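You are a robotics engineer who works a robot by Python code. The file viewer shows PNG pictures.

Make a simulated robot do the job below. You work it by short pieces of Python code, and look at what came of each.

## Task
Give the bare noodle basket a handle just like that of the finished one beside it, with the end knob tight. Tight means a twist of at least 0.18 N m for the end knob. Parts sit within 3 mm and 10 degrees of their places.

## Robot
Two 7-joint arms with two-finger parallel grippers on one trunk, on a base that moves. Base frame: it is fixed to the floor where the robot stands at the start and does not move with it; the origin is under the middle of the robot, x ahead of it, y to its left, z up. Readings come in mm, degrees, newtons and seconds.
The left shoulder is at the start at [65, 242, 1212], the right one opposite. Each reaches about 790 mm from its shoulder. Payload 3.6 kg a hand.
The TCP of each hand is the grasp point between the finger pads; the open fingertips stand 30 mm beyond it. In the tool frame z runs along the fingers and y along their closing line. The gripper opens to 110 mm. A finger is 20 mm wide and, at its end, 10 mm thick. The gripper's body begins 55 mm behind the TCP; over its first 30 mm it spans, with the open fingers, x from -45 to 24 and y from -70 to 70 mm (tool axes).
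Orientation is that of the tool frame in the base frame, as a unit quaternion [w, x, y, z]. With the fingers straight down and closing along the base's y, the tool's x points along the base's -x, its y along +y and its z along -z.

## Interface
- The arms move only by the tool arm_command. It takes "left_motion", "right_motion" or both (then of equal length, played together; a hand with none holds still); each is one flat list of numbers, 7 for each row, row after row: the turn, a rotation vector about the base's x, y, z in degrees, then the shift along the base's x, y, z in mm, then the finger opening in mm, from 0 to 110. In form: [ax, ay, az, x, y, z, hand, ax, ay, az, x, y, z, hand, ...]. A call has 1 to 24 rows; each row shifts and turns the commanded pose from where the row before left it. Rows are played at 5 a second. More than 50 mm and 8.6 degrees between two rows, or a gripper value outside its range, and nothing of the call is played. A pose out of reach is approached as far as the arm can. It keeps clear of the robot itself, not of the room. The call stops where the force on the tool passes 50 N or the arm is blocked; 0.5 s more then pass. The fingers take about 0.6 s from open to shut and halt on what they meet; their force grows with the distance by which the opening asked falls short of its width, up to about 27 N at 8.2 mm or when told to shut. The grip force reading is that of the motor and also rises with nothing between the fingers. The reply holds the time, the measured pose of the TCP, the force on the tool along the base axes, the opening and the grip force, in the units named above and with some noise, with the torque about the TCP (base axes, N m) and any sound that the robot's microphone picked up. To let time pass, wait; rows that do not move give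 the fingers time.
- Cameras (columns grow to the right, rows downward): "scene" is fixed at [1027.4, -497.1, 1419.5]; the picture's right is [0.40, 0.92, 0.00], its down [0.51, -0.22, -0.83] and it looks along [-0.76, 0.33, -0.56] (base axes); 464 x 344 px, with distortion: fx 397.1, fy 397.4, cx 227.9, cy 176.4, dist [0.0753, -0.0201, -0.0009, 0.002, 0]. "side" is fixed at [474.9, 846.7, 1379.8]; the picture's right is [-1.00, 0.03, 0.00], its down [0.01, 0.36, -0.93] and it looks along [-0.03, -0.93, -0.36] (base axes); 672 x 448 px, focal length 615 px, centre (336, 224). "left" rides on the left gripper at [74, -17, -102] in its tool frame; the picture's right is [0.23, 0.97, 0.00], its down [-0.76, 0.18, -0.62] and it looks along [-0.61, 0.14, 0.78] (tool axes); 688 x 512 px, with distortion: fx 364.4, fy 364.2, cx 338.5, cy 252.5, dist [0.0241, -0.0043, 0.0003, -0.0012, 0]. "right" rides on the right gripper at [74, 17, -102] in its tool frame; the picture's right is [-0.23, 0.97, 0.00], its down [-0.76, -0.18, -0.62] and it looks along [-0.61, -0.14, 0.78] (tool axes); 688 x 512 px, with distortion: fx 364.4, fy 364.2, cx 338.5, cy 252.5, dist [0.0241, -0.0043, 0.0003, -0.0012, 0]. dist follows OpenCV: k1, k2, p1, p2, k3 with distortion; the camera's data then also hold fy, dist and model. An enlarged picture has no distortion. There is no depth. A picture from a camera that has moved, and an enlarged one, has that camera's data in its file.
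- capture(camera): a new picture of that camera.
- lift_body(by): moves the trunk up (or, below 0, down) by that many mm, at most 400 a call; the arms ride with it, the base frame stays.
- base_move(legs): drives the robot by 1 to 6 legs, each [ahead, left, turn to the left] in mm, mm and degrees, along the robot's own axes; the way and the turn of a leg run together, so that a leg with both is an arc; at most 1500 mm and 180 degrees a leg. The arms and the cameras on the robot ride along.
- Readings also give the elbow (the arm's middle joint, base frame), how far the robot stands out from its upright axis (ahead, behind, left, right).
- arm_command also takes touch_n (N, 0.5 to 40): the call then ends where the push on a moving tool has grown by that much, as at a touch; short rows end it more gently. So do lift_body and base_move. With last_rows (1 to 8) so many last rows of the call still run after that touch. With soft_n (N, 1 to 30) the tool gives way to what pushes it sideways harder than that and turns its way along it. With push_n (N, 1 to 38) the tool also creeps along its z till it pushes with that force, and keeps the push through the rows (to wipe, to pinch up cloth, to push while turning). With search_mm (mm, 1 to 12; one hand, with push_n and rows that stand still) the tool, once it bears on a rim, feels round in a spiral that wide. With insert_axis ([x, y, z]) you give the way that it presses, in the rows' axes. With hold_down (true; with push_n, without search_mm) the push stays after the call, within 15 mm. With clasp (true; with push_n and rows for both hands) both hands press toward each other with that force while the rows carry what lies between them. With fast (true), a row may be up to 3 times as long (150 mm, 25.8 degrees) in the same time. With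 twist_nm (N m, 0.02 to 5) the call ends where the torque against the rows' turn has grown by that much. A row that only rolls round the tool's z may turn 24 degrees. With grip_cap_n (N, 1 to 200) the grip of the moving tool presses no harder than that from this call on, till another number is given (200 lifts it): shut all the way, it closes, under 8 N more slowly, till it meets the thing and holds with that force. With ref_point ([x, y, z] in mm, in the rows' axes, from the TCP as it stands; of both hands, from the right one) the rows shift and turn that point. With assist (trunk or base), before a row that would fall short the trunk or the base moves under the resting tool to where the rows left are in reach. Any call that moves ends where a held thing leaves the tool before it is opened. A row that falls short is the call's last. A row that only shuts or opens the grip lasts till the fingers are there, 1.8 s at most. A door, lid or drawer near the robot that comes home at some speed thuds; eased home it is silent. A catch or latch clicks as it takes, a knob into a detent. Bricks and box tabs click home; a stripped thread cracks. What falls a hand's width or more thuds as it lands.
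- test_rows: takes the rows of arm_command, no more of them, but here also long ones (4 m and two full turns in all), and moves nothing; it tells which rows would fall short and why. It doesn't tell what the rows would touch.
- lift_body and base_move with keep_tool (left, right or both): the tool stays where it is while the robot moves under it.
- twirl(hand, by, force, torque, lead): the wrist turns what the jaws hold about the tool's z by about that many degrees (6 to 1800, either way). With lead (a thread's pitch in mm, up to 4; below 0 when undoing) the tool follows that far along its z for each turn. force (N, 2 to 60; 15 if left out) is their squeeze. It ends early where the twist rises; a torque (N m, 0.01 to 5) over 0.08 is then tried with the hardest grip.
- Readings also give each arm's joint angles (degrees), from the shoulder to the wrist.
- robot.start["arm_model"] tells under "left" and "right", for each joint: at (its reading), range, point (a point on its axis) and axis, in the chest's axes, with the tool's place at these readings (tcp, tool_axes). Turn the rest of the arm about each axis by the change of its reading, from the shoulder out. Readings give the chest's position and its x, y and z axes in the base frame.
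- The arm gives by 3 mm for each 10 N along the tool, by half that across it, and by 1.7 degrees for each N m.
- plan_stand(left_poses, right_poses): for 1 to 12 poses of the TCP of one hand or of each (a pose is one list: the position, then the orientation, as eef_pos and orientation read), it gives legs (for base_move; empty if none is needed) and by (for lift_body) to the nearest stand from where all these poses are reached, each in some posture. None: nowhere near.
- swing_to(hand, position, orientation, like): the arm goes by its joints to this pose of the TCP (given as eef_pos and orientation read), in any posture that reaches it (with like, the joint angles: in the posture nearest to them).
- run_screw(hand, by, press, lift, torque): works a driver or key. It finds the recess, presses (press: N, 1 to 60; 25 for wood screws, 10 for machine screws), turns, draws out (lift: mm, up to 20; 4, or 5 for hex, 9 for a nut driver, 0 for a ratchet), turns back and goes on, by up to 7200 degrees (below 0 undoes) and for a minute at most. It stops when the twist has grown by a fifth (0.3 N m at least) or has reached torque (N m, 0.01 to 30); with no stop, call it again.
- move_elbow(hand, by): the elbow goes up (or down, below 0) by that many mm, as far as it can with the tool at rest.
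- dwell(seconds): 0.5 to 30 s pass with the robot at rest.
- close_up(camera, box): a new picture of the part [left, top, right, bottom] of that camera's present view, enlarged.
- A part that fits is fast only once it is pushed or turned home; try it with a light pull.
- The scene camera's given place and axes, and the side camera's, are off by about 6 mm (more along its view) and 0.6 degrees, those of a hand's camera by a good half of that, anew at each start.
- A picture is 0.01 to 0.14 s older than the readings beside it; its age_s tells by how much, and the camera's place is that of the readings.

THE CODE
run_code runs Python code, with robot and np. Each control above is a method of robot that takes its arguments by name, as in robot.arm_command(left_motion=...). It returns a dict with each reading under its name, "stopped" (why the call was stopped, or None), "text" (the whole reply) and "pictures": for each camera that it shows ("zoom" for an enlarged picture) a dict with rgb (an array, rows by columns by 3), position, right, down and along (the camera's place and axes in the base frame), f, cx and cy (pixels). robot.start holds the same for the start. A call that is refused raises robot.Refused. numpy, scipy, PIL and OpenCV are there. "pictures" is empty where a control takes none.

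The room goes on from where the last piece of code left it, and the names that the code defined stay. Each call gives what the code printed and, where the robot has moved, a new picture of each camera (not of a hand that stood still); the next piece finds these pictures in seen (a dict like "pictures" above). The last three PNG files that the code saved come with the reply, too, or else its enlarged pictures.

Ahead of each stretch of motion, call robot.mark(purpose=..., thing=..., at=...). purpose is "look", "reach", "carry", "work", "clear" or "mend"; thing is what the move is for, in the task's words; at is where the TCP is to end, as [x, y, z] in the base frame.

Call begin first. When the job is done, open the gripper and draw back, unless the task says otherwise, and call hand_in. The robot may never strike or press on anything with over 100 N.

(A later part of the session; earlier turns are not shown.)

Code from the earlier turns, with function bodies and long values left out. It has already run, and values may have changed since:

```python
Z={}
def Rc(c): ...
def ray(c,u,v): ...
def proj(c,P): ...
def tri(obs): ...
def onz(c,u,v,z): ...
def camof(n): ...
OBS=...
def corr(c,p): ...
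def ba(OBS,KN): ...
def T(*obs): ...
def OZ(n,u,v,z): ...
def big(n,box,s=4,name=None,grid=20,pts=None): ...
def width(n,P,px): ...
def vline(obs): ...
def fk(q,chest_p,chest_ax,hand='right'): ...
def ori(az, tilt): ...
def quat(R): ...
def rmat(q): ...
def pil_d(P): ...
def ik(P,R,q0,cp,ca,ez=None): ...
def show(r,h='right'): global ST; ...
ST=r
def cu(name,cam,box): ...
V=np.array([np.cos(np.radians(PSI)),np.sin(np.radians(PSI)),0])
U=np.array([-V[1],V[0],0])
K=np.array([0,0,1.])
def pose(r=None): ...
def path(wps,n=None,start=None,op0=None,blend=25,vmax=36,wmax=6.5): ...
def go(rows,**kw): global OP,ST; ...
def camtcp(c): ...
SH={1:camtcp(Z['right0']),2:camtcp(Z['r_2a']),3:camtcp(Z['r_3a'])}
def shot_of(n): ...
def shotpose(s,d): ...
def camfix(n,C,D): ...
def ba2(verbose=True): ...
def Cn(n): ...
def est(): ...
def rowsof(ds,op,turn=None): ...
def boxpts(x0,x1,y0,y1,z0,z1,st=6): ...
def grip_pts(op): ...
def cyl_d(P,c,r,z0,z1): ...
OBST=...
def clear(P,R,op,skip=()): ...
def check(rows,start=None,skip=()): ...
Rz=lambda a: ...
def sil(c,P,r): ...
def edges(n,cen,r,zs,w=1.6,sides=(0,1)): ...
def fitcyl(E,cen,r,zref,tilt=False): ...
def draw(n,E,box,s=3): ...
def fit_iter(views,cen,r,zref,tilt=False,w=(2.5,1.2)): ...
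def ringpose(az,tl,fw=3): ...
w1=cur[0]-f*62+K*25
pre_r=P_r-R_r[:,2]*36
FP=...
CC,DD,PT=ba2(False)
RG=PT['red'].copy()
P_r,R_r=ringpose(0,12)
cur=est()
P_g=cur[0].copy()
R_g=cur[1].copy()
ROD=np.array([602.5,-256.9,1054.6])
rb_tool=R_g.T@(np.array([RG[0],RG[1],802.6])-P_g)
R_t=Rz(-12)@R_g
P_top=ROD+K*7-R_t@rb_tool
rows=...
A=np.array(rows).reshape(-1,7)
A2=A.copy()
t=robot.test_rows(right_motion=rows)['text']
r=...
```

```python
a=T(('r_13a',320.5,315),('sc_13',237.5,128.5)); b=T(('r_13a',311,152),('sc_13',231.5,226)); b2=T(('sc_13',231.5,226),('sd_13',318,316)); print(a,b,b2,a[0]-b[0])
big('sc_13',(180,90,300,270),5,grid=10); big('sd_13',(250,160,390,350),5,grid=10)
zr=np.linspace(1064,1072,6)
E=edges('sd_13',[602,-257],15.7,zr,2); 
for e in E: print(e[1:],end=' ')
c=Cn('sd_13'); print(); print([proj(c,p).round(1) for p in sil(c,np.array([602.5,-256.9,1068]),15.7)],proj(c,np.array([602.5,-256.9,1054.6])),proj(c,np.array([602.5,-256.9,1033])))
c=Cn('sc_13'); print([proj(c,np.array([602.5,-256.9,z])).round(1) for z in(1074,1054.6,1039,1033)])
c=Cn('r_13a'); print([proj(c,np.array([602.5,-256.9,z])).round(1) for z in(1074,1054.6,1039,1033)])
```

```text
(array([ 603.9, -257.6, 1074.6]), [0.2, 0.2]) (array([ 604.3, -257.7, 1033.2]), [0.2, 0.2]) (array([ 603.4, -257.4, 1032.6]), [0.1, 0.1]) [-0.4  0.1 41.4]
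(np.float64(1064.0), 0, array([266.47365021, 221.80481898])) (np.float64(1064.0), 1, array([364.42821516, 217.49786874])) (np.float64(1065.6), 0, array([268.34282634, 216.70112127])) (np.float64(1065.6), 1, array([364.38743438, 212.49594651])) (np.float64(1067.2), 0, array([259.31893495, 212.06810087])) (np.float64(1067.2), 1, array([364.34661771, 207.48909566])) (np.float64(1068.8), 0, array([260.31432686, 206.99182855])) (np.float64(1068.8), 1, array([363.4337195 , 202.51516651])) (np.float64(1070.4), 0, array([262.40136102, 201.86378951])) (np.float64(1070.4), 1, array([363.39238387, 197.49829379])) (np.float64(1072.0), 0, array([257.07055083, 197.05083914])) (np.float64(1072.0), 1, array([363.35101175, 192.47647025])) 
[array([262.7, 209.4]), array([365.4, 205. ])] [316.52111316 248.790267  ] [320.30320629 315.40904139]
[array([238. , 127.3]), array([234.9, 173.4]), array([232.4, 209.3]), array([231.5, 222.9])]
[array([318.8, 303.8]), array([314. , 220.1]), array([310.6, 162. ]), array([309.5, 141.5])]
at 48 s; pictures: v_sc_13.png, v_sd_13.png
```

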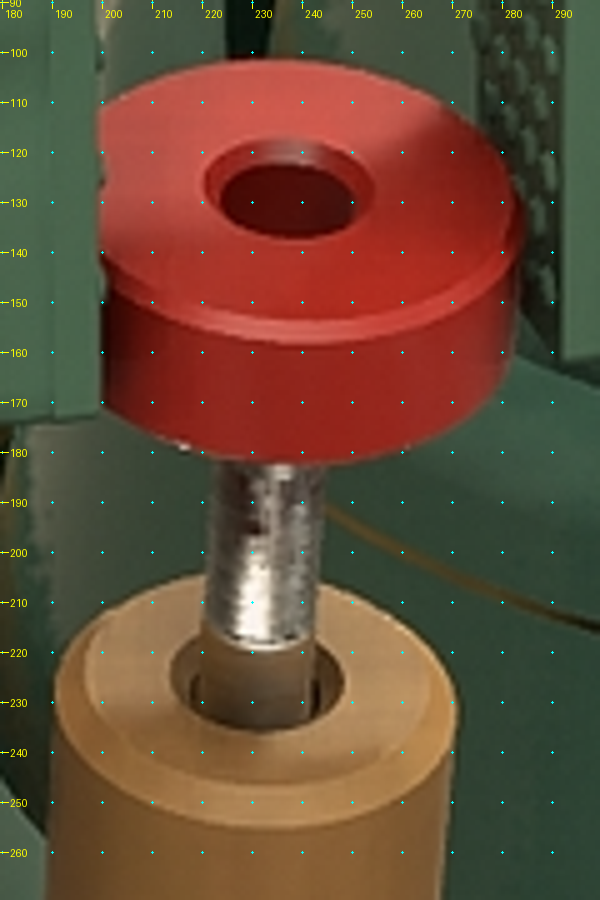

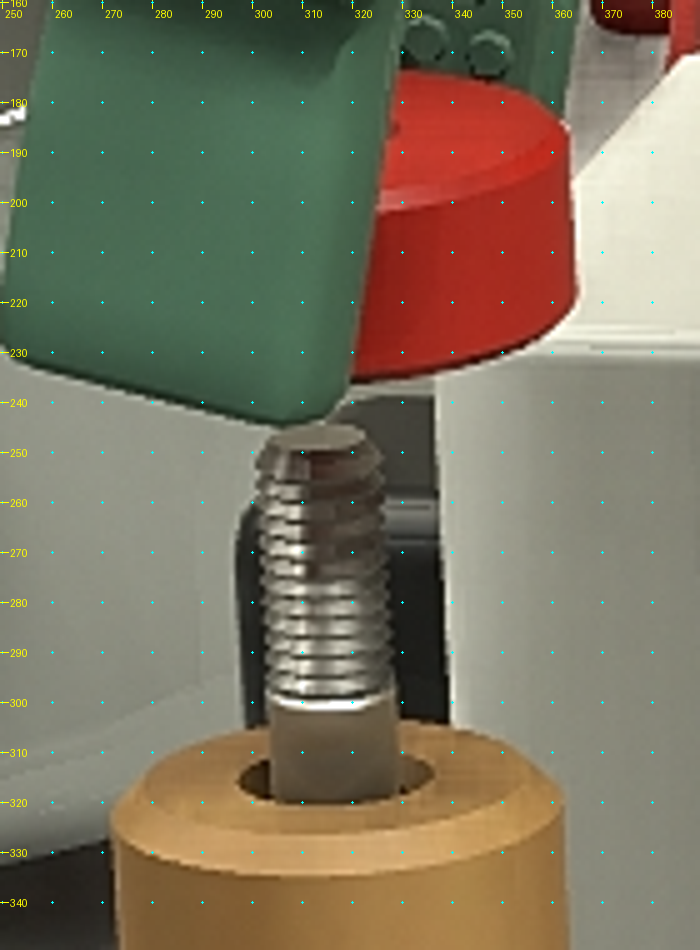

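```python
c=np.array([0.5,0,0])
ds=[c-K*2,-K*3,-K*4,-K*4,-K*5,-K*5,-K*4,-K*3,-K*2,-K*2]
robot.mark(purpose='carry',thing='red ring, onto the rod',at=[600,-258,1064])
r=go(rowsof(ds,10),touch_n=6)
cu('r_14a','right',[220,90,460,280]);cu('sc_14','scene',[228,170,305,247]);cu('sd_14','side',[195,165,307,240])
```

```text
t 50.8 stopped: stopped in row 10 (right hand): the force on the tool changed by as much as was asked; the commanded pose now lies on the row's line, as far along as the tool got
   eef_pos [598.9, -256.9, 1064.9]
   orientation [0.103, 0.103, 0.989, -0.011]
   contact_force [1.0, -0.7, 2.1]
   moment [-0.05, 0.02, -0.02]
   opening 30.2
   grasp_force 27.0
   joint angles [86.9, 63.1, -70.4, 92.7, 114.7, -111.9, 76.0]
   elbow [300.0, -358.6, 1199.3]
at 51 s; pictures: scene, right, side, 121_zoom.png, 122_zoom.png, 123_zoom.png
```

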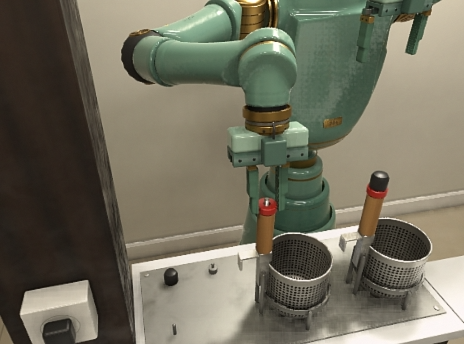

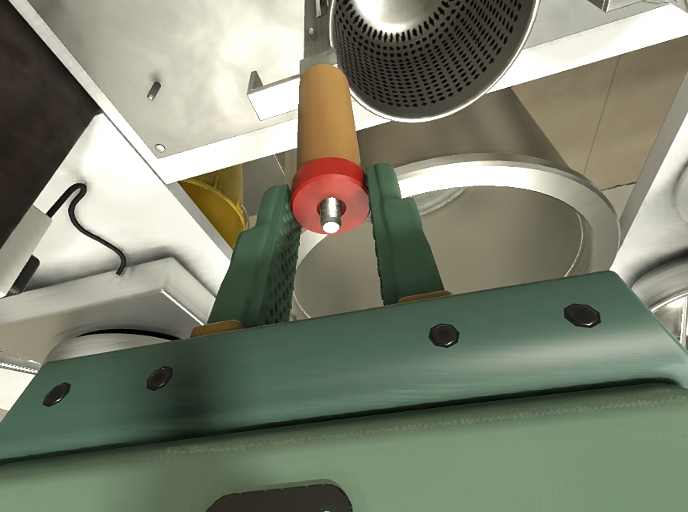

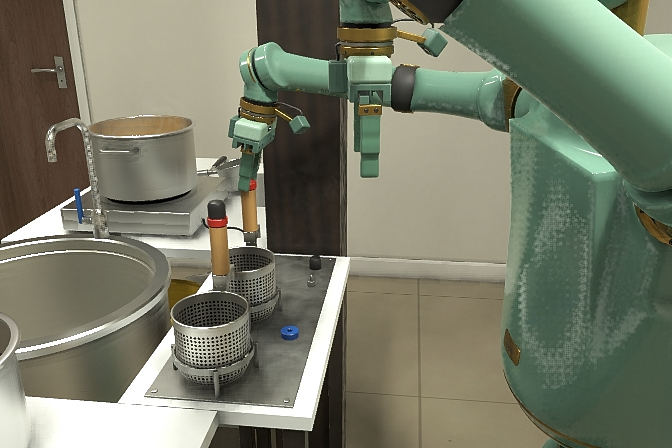

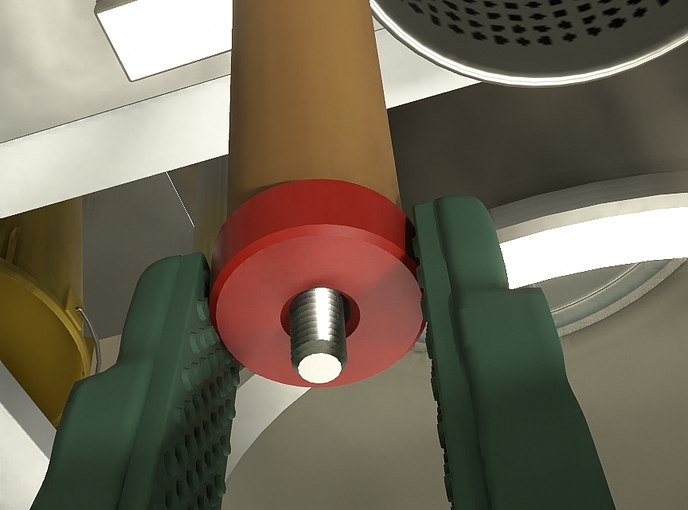

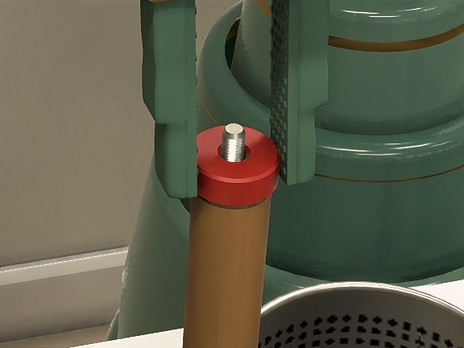

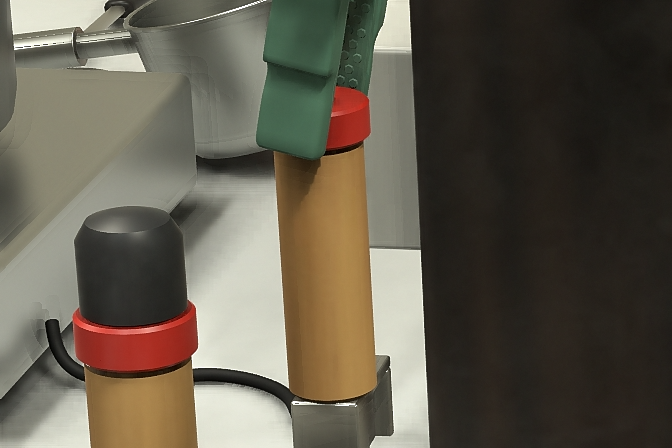

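```python
OBST.pop('red',None); OBST['ring']=(ROD,16,1033,1045)
KB=PT['knob'].copy(); print(KB)
for az in(-8.7,-30,10):
    R=ori(az,0); P=np.array([KB[0],KB[1],837.5]); d=clear(P,R,46); print(az,{k:round(v) for k,v in d.items() if v<50})
R_k=ori(-8.7,0); P_k=np.array([KB[0],KB[1],KB[2]+9]); pre_k=P_k+K*36
cur=est(); w1=cur[0]-V*52+K*18
rows=path([(w1,cur[1],46),(np.array([497,-352,985]),ori(-9,4),46),(pre_k+K*45,R_k,46),(pre_k,R_k,46)],start=cur,op0=46,blend=25,vmax=30)
print(len(rows)/7,pre_k); check(rows,cur); print(robot.test_rows(right_motion=rows)['text'])
cp=np.array(ST['chest position']); ca=ST['chest axes']; print(cp)
for ez in (1080,1130,1180,1230):
    q,e,el,d=ik(P_k,R_k,np.array(ST['right_joint angles']),cp,ca,ez); print(q.round(0),round(e),el.round(0),round(d))
```

```text
[ 480.64642215 -395.79207547  827.95890657]
-8.7 {'knob': 9, 'ped': 39, 'pillar': 21, 'tray': 4}
-30 {'knob': 9, 'ped': 38, 'pillar': 16, 'tray': 4}
10 {'knob': 9, 'ped': 37, 'pillar': 16, 'tray': 4}
17.0 [ 480.64642215 -395.79207547  872.95890657]
{'ring': (6.6, 2), 'wood': (9.0, 0), 'knob': (16.5, 16), 'rod': (18.2, 1), 'pillar': (20.7, 16), 'tray': (40.0, 16)}
every row is in reach
[ 111.5  148.5 1220. ]
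[ 22.  63. -21.  79.  95. -98.  38.] 0 [ 198. -366. 1080.] 79
[ 40.  72. -52.  79. 102. -83.  36.] 0 [ 211. -383. 1130.] 75
[  81.   75. -107.   79.  111.  -68.   32.] 0 [ 235. -386. 1180.] 75
[ 108.   68. -147.   79.  121.  -54.   25.] 0 [ 266. -376. 1220.] 78
at 51 s; pictures: scene, side
```

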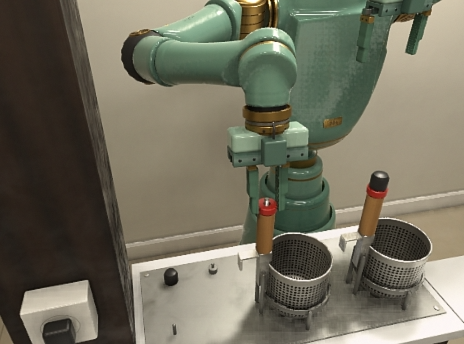

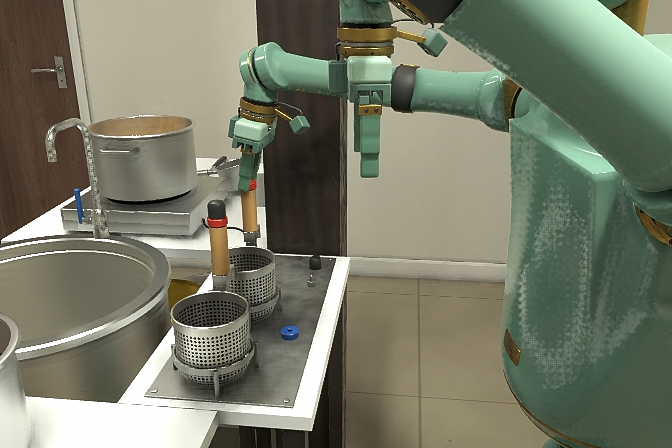

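```python
robot.mark(purpose='clear',thing='red ring of the handle',at=[round(float(x)) for x in w1])
r=go([0,0,0,0,0,0,46])
robot.mark(purpose='reach',thing='end knob',at=[round(float(x)) for x in P_k])
r=go(rows)
cu('r_15a','right',[220,100,460,290]);cu('sc_15','scene',[135,225,213,303]);cu('sd_15','side',[260,210,372,285])
```

```text
t 51.4 stopped: None
   eef_pos [599.0, -256.8, 1064.4]
   orientation [0.103, 0.103, 0.989, -0.011]
   contact_force [-0.5, 0.7, 0.0]
   moment [0.01, 0.02, -0.01]
   opening 46.0
   grasp_force 0.0
   joint angles [86.8, 63.1, -70.4, 92.7, 114.7, -111.8, 76.0]
   elbow [300.0, -358.6, 1199.3]
t 55.2 stopped: None
   eef_pos [480.3, -395.3, 873.3]
   orientation [0.0, 0.074, 0.997, 0.001]
   contact_force [-0.2, -0.1, -1.1]
   moment [-0.03, -0.02, -0.02]
   opening 46.0
   grasp_force 0.2
   joint angles [61.9, 78.2, -76.6, 83.7, 108.5, -81.1, 37.2]
   elbow [213.6, -391.9, 1170.8]
at 55 s; pictures: scene, right, side, 130_zoom.png, 131_zoom.png, 132_zoom.png
```

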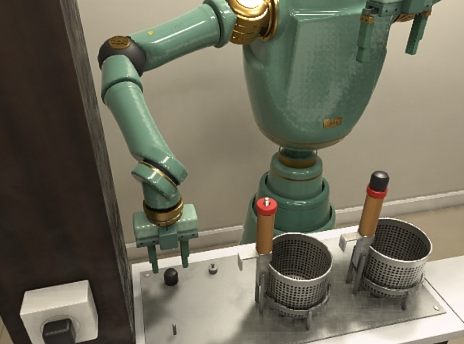

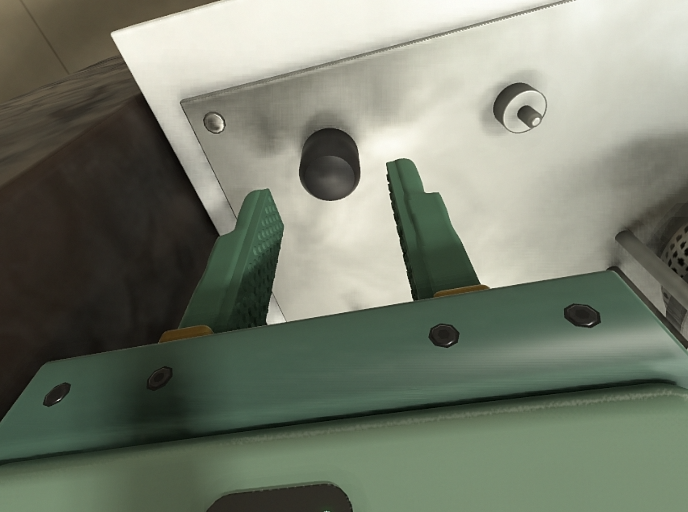

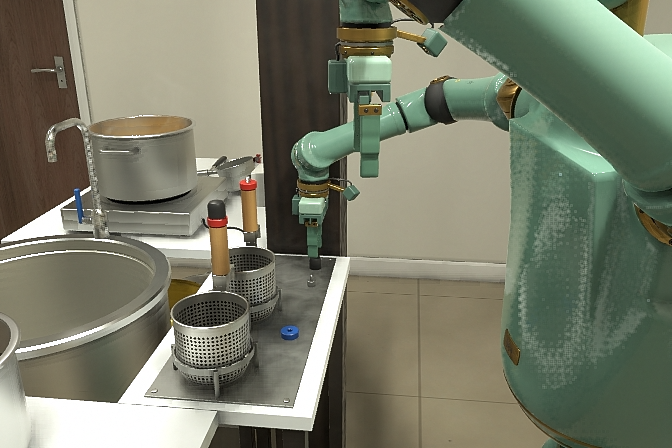

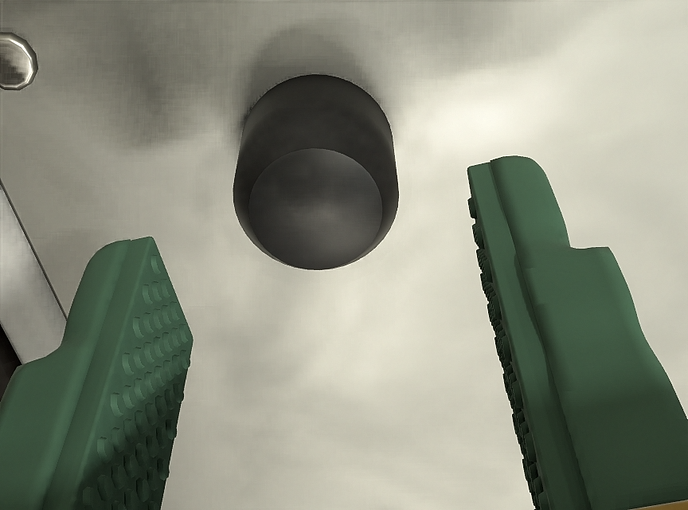

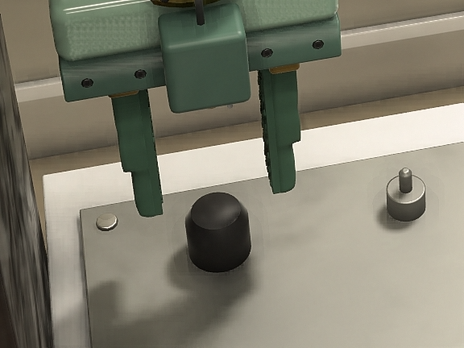

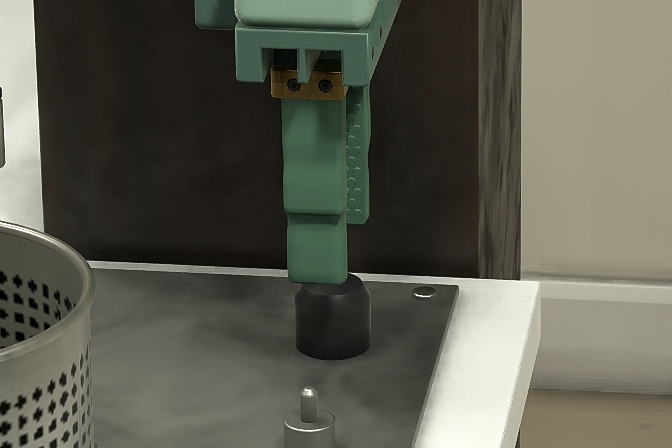

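```python
Z['right15']=seen['right']; SH[15]=camtcp(Z['r_15a'])
OBS['knob']+=[('r_15a',316,208),('sc_15',217,211)]; OBS['s1']+=[('right15',214,123),('sd_15',423.5,292)]; OBS['pc1'].append(('right15',181,103)); OBS['tc1'].append(('right15',111,35))
FP+=[(15,[10,23,30],'r_15a',467,166),(15,[10,-23,30],'r_15a',153,235),(15,[-10,-23,30],'r_15a',194,340),(15,[0,33,30],'sd_15',316,283),(15,[10,-23,30],'sd_15',366,224),(15,[-10,23,30],'sc_15',273,194),(15,[-10,-23,30],'sc_15',164,215)]
CC,DD,PT=ba2(False); cur=shotpose(15,DD[15]); print(DD[15],cur[0],PT['knob'],cur[1].T@(PT['knob']-cur[0]))
def wire(n,P,R,op):
    c=Cn(n); L=[]
    for s in(1,-1):
        for y in(op/2,op/2+10): L.append(proj(c,np.array([[10,s*y,8],[10,s*y,30],[-10,s*y,30],[-10,s*y,8]])@R.T+P))
    return L
def circ(n,C,r): th=np.linspace(0,2*np.pi,49); return proj(Cn(n),np.array(C)+r*np.c_[np.cos(th),np.sin(th),0*th])
kb=PT['knob']
big('sd_15',(260,170,410,380),5,grid=10,pts=wire('sd_15',*cur,46)+[circ('sd_15',kb-K*6,13.4),circ('sd_15',kb-K*24,13.4)])
big('r_15a',(100,40,580,380),2,grid=0,pts=wire('r_15a',*cur,46)+[circ('r_15a',kb,10.6),circ('r_15a',kb-K*5,13.4),circ('r_15a',kb-K*25,13.4)])
```

```text
[ 0.24034169  0.15699673 -0.38407976  0.01378934  0.01529697 -0.0595654 ] [ 481.08605546 -394.55478425  873.05135487] [ 480.50826665 -395.62049651  828.10491864] [ 0.48578005 -1.17454162 44.94481262]
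at 55 s; pictures: v_sd_15.png, v_r_15a.png
```

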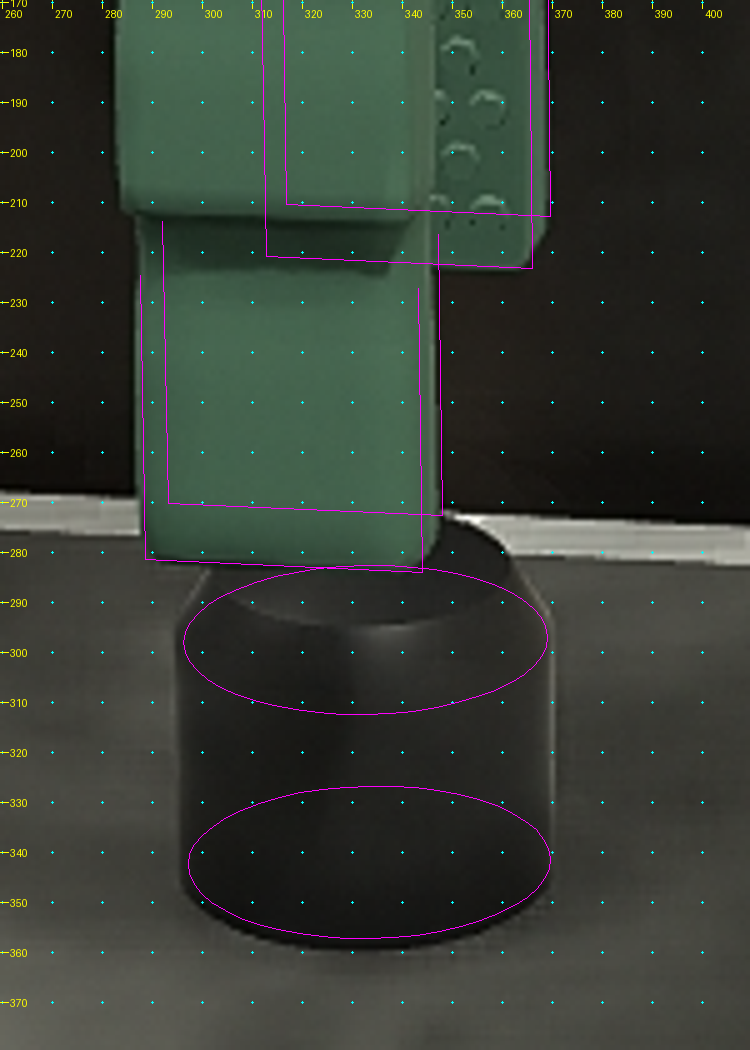

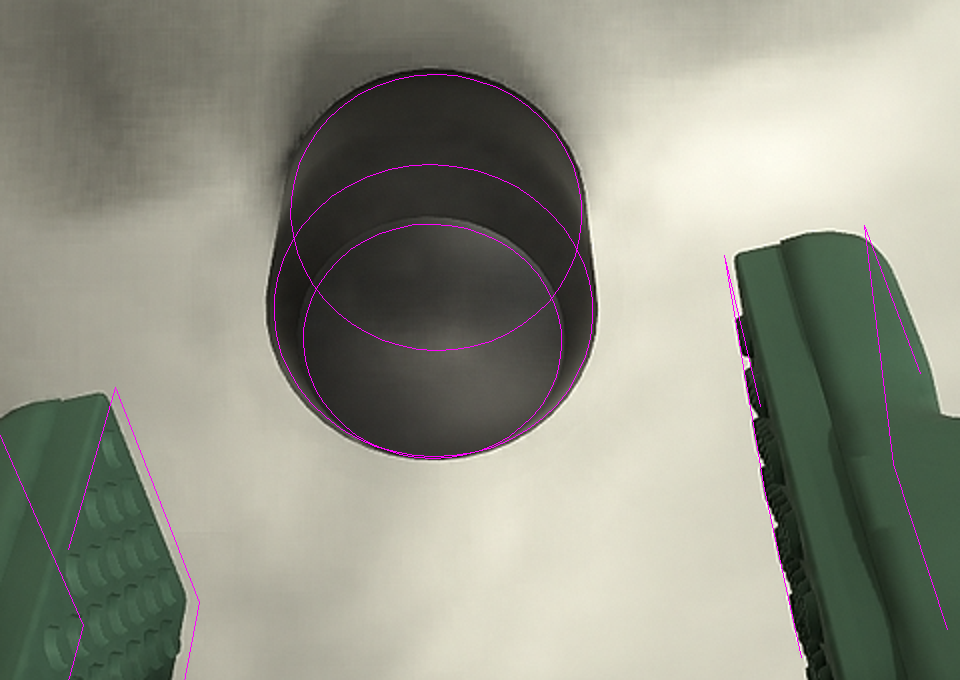

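```python
P_k=cur[0]-0.7*V-1.15*U-K*35.4
rows=path([(P_k,R_k,42)],n=5,start=cur)
r=go(rows,touch_n=5)
if not r['stopped']: r=go([0,0,0,0,0,0,10])
cu('r_16a','right',[220,120,460,310]);cu('sc_16','scene',[135,235,213,313]);cu('sd_16','side',[260,210,372,285])
print(camtcp(Z['r_16a'])[0])
```

```text
t 57.1 stopped: None
   eef_pos [479.9, -397.3, 839.2]
   orientation [-0.002, 0.076, 0.997, 0.001]
   contact_force [0.4, 0.2, 1.4]
   moment [-0.01, -0.01, 0.01]
   opening 43.2
   grasp_force 0.0
   joint angles [58.5, 75.4, -77.3, 79.4, 106.4, -75.8, 34.1]
   elbow [216.6, -390.0, 1156.8]
t 57.6 stopped: None
   eef_pos [478.8, -397.1, 838.7]
   orientation [-0.003, 0.076, 0.997, 0.001]
   contact_force [0.8, 0.7, -0.4]
   moment [0.0, 0.0, -0.02]
   opening 26.7
   grasp_force 27.0
   joint angles [58.5, 75.5, -77.3, 79.5, 106.5, -75.9, 34.1]
   elbow [220.6, -388.1, 1156.1]
[ 479.62301068 -396.15796039  838.38645779]
at 58 s; pictures: scene, right, side, 136_zoom.png, 137_zoom.png, 138_zoom.png
```

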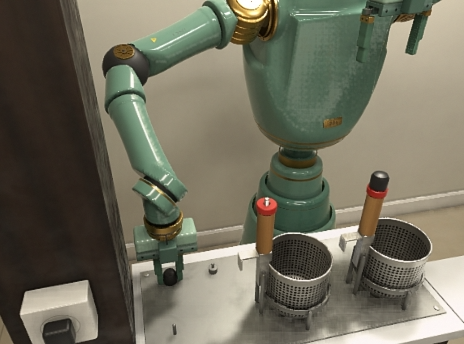

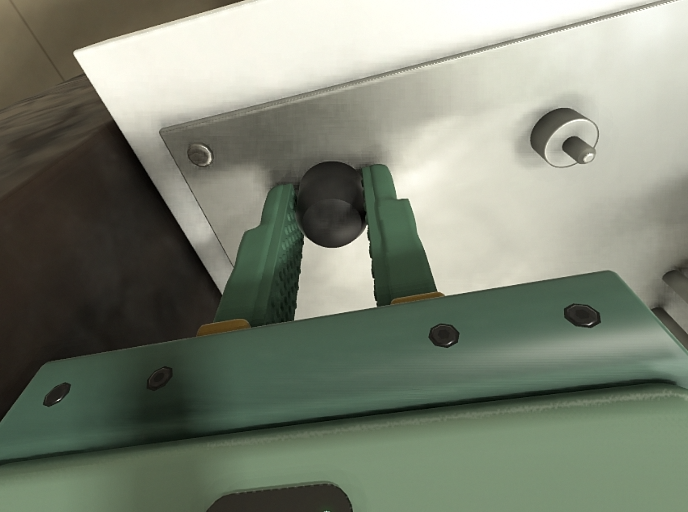

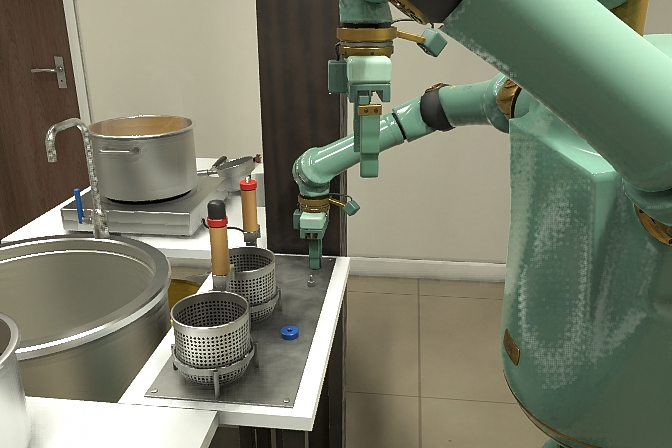

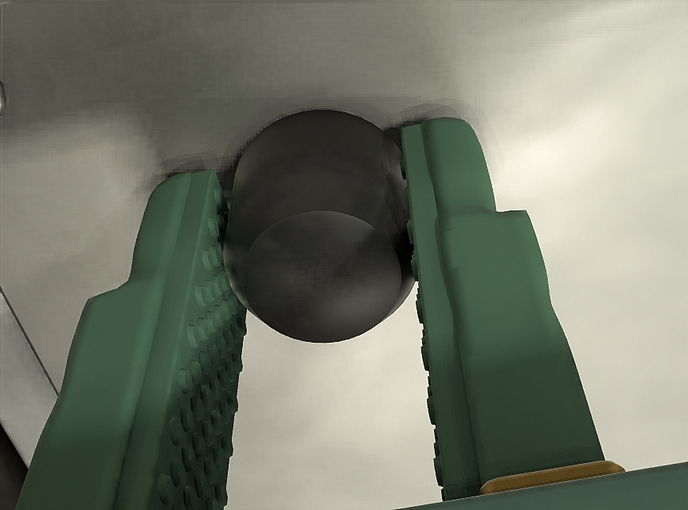

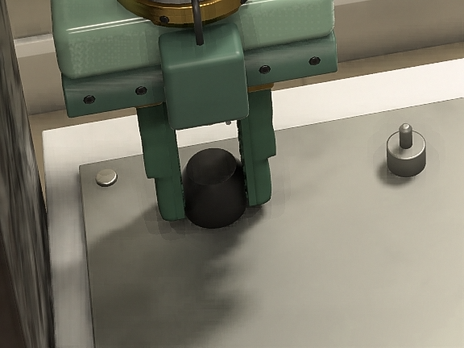

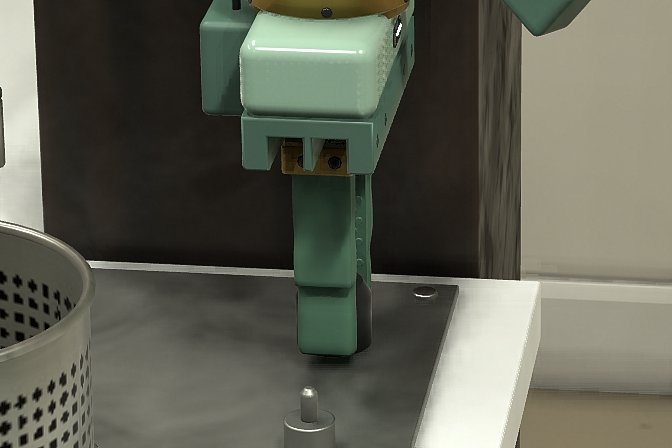

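```python
cur=est(); print(cur[0],cur[1].T@(PT['knob']-cur[0]))
big('sd_16',(270,250,400,380),6,grid=10,pts=wire('sd_16',*cur,26.7)+[circ('sd_16',kb-K*6,13.8),circ('sd_16',kb-K*24,13.8)])
ROD=np.array([603.3,-257.2,1054.6]); P_g=cur[0].copy()
kb_tool=cur[1].T@(np.array([kb[0],kb[1],802.6])-P_g); print(kb_tool)
R_t=ori(100,0); P_top=ROD+K*(6+kb_tool[2])
rows=path([(P_g+K*50+U*4,R_k,10),(np.array([515,-325,990]),ori(15,0),10),(P_top+np.array([-48,-32,12]),ori(65,0),10),(P_top+K*8+np.array([-4,-3,0]),R_t,10),(P_top,R_t,10)],start=cur,op0=10,blend=22,vmax=34,wmax=7.0,n=24)
A=np.array(rows).reshape(-1,7); print(np.c_[(np.cumsum(A[:,3:6],0)+np.array([kb[0],kb[1],803])).round(0),A[:,2].round(1)])
A2=A.copy();A2[:,6]=27; check(A2.ravel(),cur,skip=('knob',))
print(robot.test_rows(right_motion=rows)['text'])
```

```text
[ 479.21150534 -396.62898019  838.54322889] [-1.17450789  1.17892157 10.43492334]
[-1.28599069  1.14350307 35.93957375]
[[ 481.  -395.   805.     0. ]
 [ 481.  -395.   813.     0. ]
 [ 481.  -394.   825.     0. ]
 [ 481.  -392.   842.     0.3]
 [ 485.  -385.   862.     2.1]
 [ 492.  -371.   884.     4.8]
 [ 501.  -354.   910.     6. ]
 [ 511.  -335.   938.     6.6]
 [ 519.  -322.   962.     7. ]
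 [ 525.  -316.   979.     7.3]
 [ 531.  -311.   997.     7.3]
 [ 537.  -306.  1014.     7.3]
 [ 543.  -301.  1032.     7.3]
 [ 548.  -295.  1049.     7.3]
 [ 555.  -290.  1066.     7.3]
 [ 562.  -284.  1072.     7.3]
 [ 572.  -278.  1072.     7.3]
 [ 580.  -273.  1071.     6.6]
 [ 587.  -268.  1070.     5.6]
 [ 593.  -264.  1070.     4.6]
 [ 597.  -261.  1068.     3.3]
 [ 601.  -259.  1067.     2.3]
 [ 604.  -257.  1063.     0.6]
 [ 605.  -256.  1061.     0. ]]
{'tray': (6.7, 0), 'rod': (14.6, 23), 'pillar': (19.6, 0), 'ring': (21.5, 23), 'wood': (33.5, 23)}
every row is in reach
at 58 s; pictures: scene, side, v_sd_16.png
```

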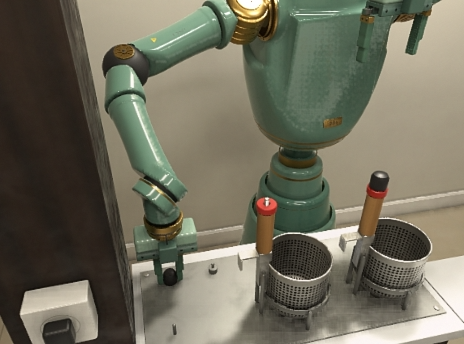

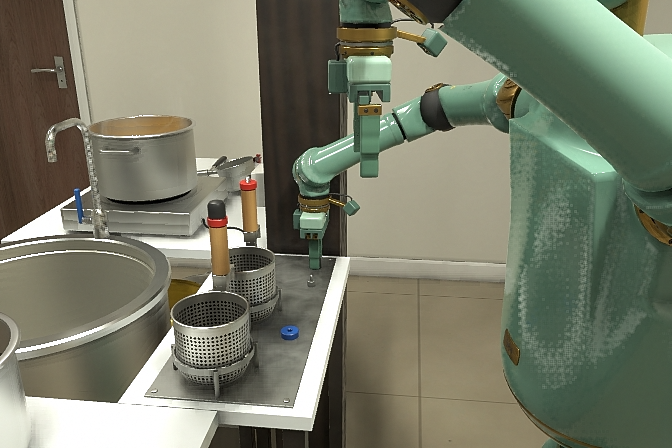

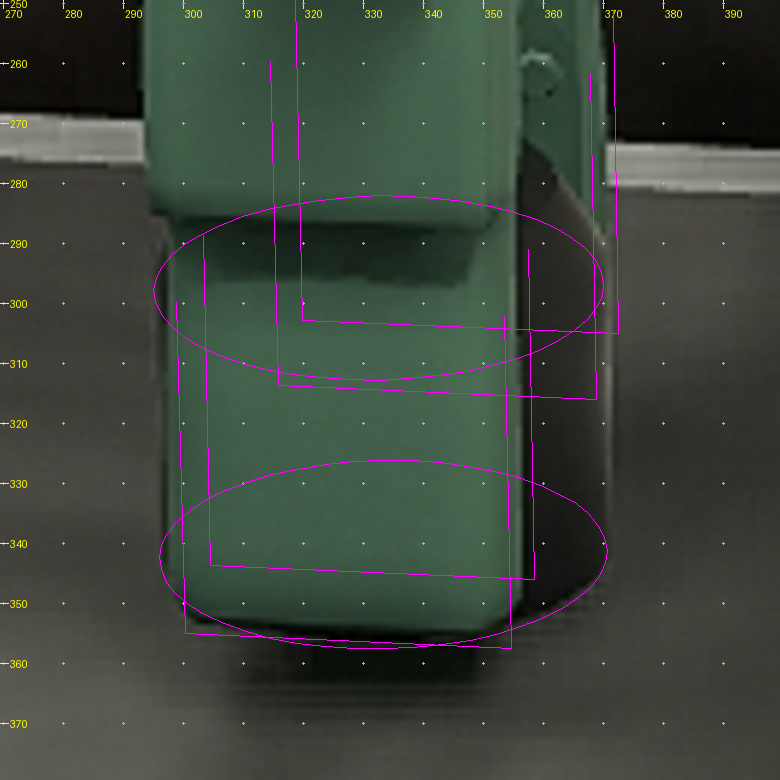

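```python
robot.mark(purpose='carry',thing='end knob',at=[round(float(x)) for x in P_top])
r=go(rows)
cu('r_17a','right',[220,90,460,280]);cu('sc_17','scene',[228,160,305,237]);cu('sd_17','side',[195,135,307,210])
print(camtcp(Z['r_17a'])[0],quat(camtcp(Z['r_17a'])[1]))
```

```text
t 62.8 stopped: None
   eef_pos [605.0, -258.2, 1096.3]
   orientation [-0.002, 0.764, -0.646, 0.0]
   contact_force [-1.1, -0.2, 0.7]
   moment [0.03, 0.04, 0.0]
   opening 26.7
   grasp_force 26.9
   joint angles [86.4, 53.5, -60.2, 77.7, 133.3, -140.6, -24.5]
   elbow [339.1, -327.6, 1196.1]
[ 605.33883747 -257.03225555 1095.39689227] [-0.0013837484371605308, 0.7647106478916897, -0.6443722623282504, -0.0003127032250623199]
at 63 s; pictures: scene, right, side, 144_zoom.png, 145_zoom.png, 146_zoom.png
```

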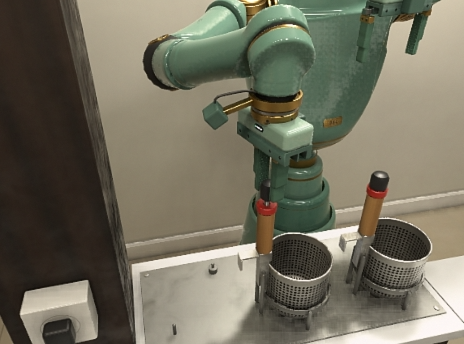

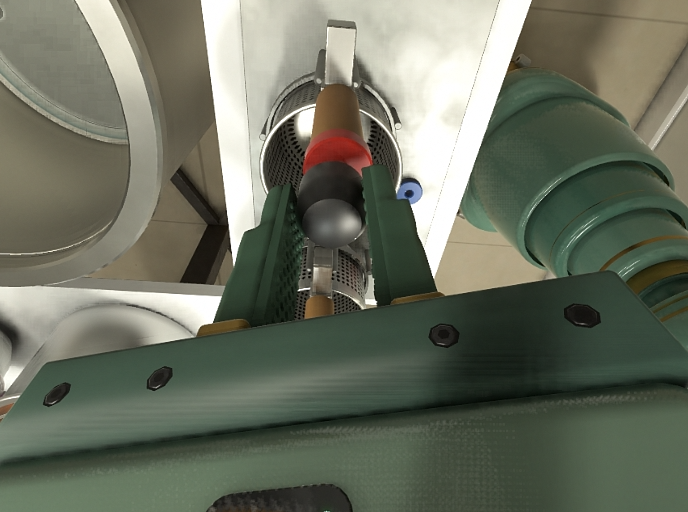

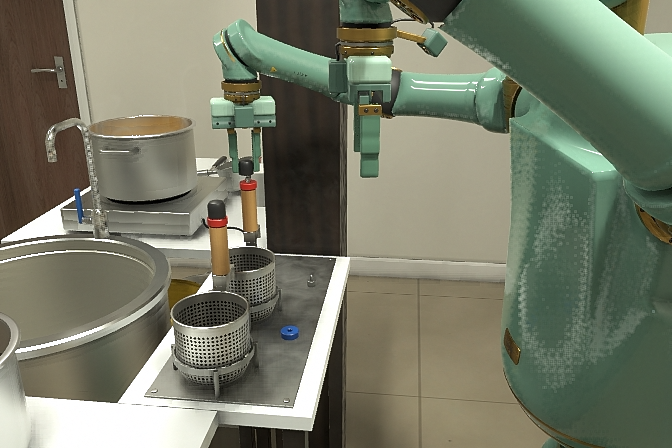

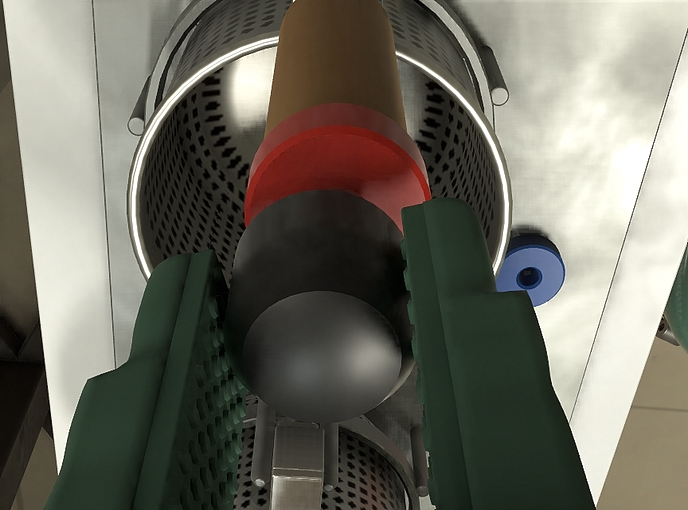

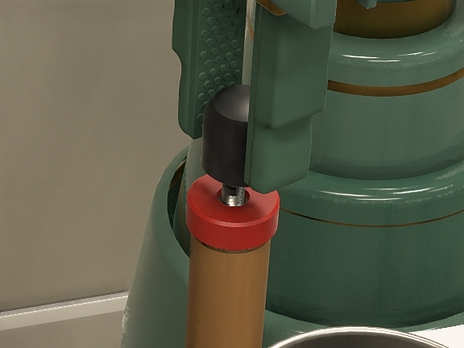

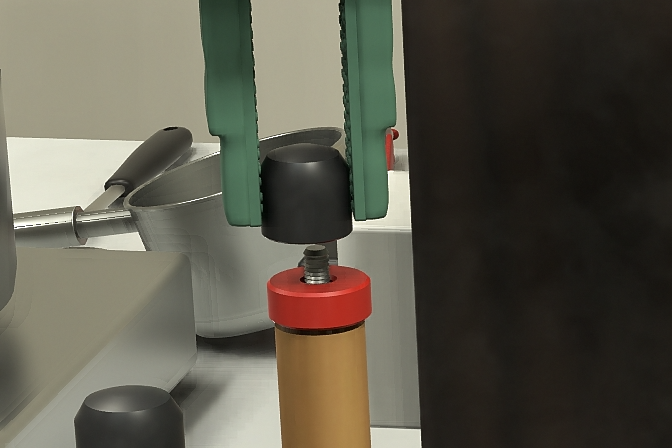

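```python
rodp=np.array([603.0,-257.2,0])
def ov(n,kc): return [circ(n,kc+K*z,13.8) for z in(0.5,19)]+[circ(n,rodp+K*z,3.9) for z in(1045,1052)]+[circ(n,rodp+K*z,15.7) for z in(1034,1044)]
kc=np.array([605.3,-257.2,1059.8])
big('sd_17',(240,130,400,345),5,grid=10,pts=ov('sd_17',kc)); big('sc_17',(170,70,320,270),5,grid=10,pts=ov('sc_17',kc))
```

```text
at 63 s; pictures: v_sd_17.png, v_sc_17.png
```

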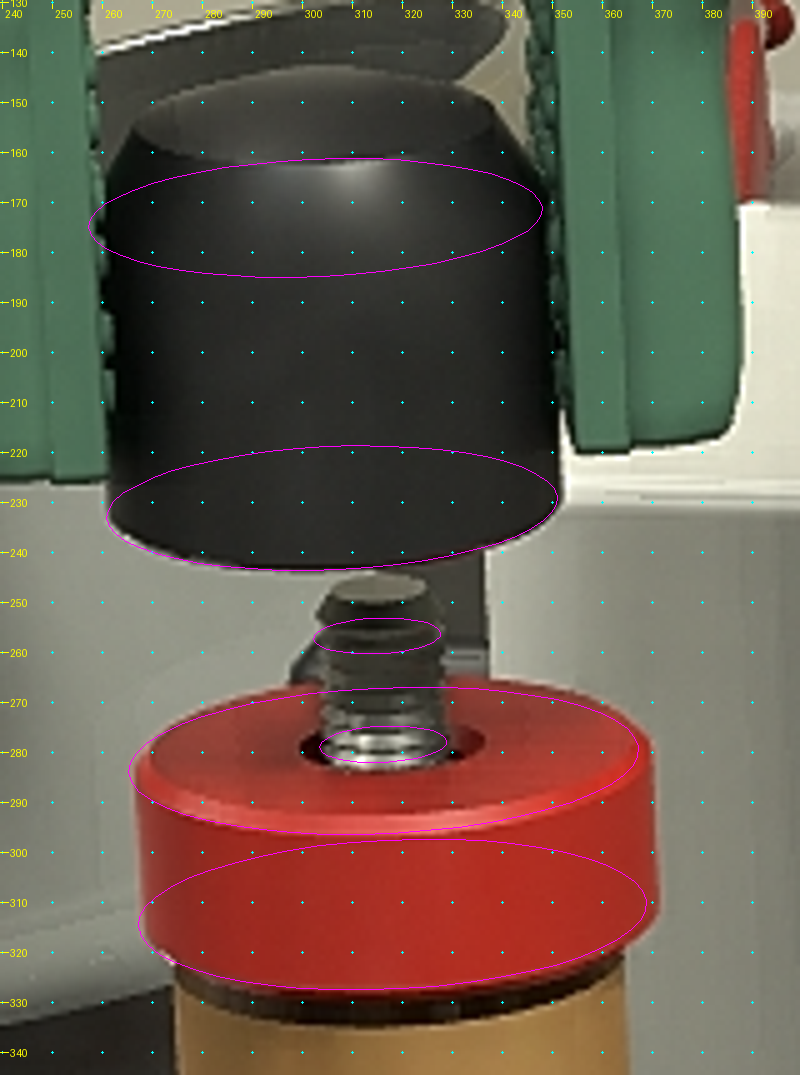

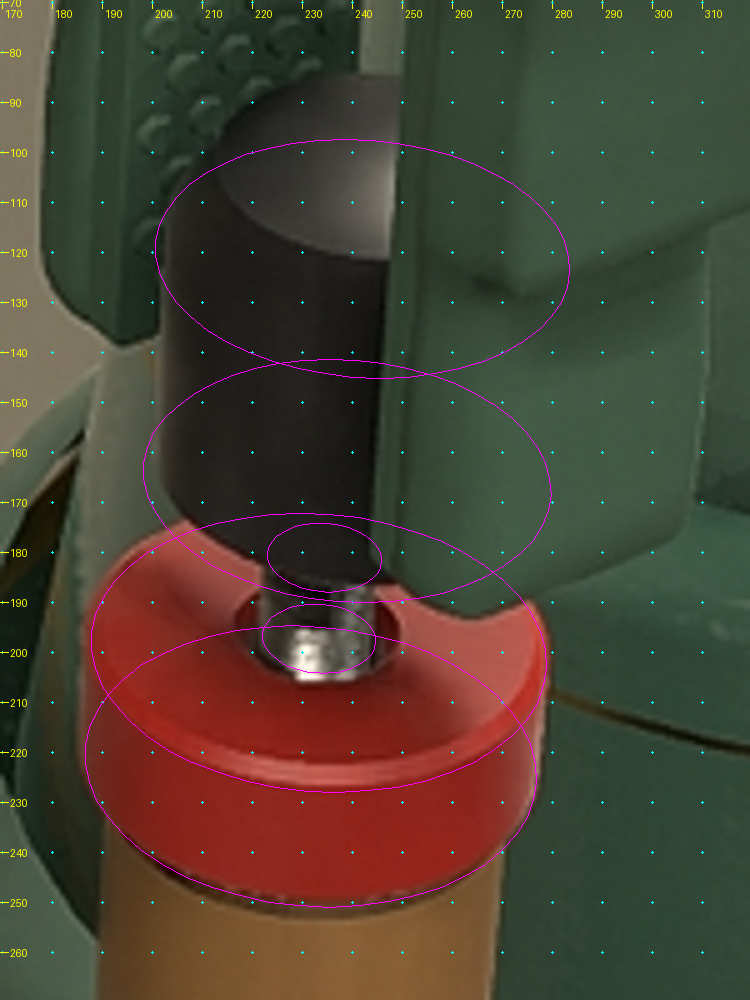

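```python
kc=np.array([605.0,-255.65,1060.3]); rodp=np.array([602.9,-257.2,0])
c=Cn('r_17a'); kt=onz(c,322,356,kc[2]+25.4); print('knob top by hand cam',kt)
sh=np.r_[(kt-kc)[:2],0]; print(sh)
ringc=rodp+[-0.5,0,0]
big('r_17a',(190,0,480,440),3,grid=0,pts=[circ('r_17a',kc+sh+K*25.4,10.9),circ('r_17a',kc+sh+K*.5,13.9)]+[circ('r_17a',ringc+sh+K*z,15.8) for z in(1034,1044)])
big('sc_17',(170,70,320,270),5,grid=10,pts=ov('sc_17',kc)+wire('sc_17',kc+K*35.9,camtcp(Z['r_17a'])[1],27.7))
```

```text
knob top by hand cam [ 605.17557893 -257.87341479 1085.7       ]
[ 0.17557893 -2.22341479  0.        ]
at 63 s; pictures: v_r_17a.png, v_sc_17.png
```

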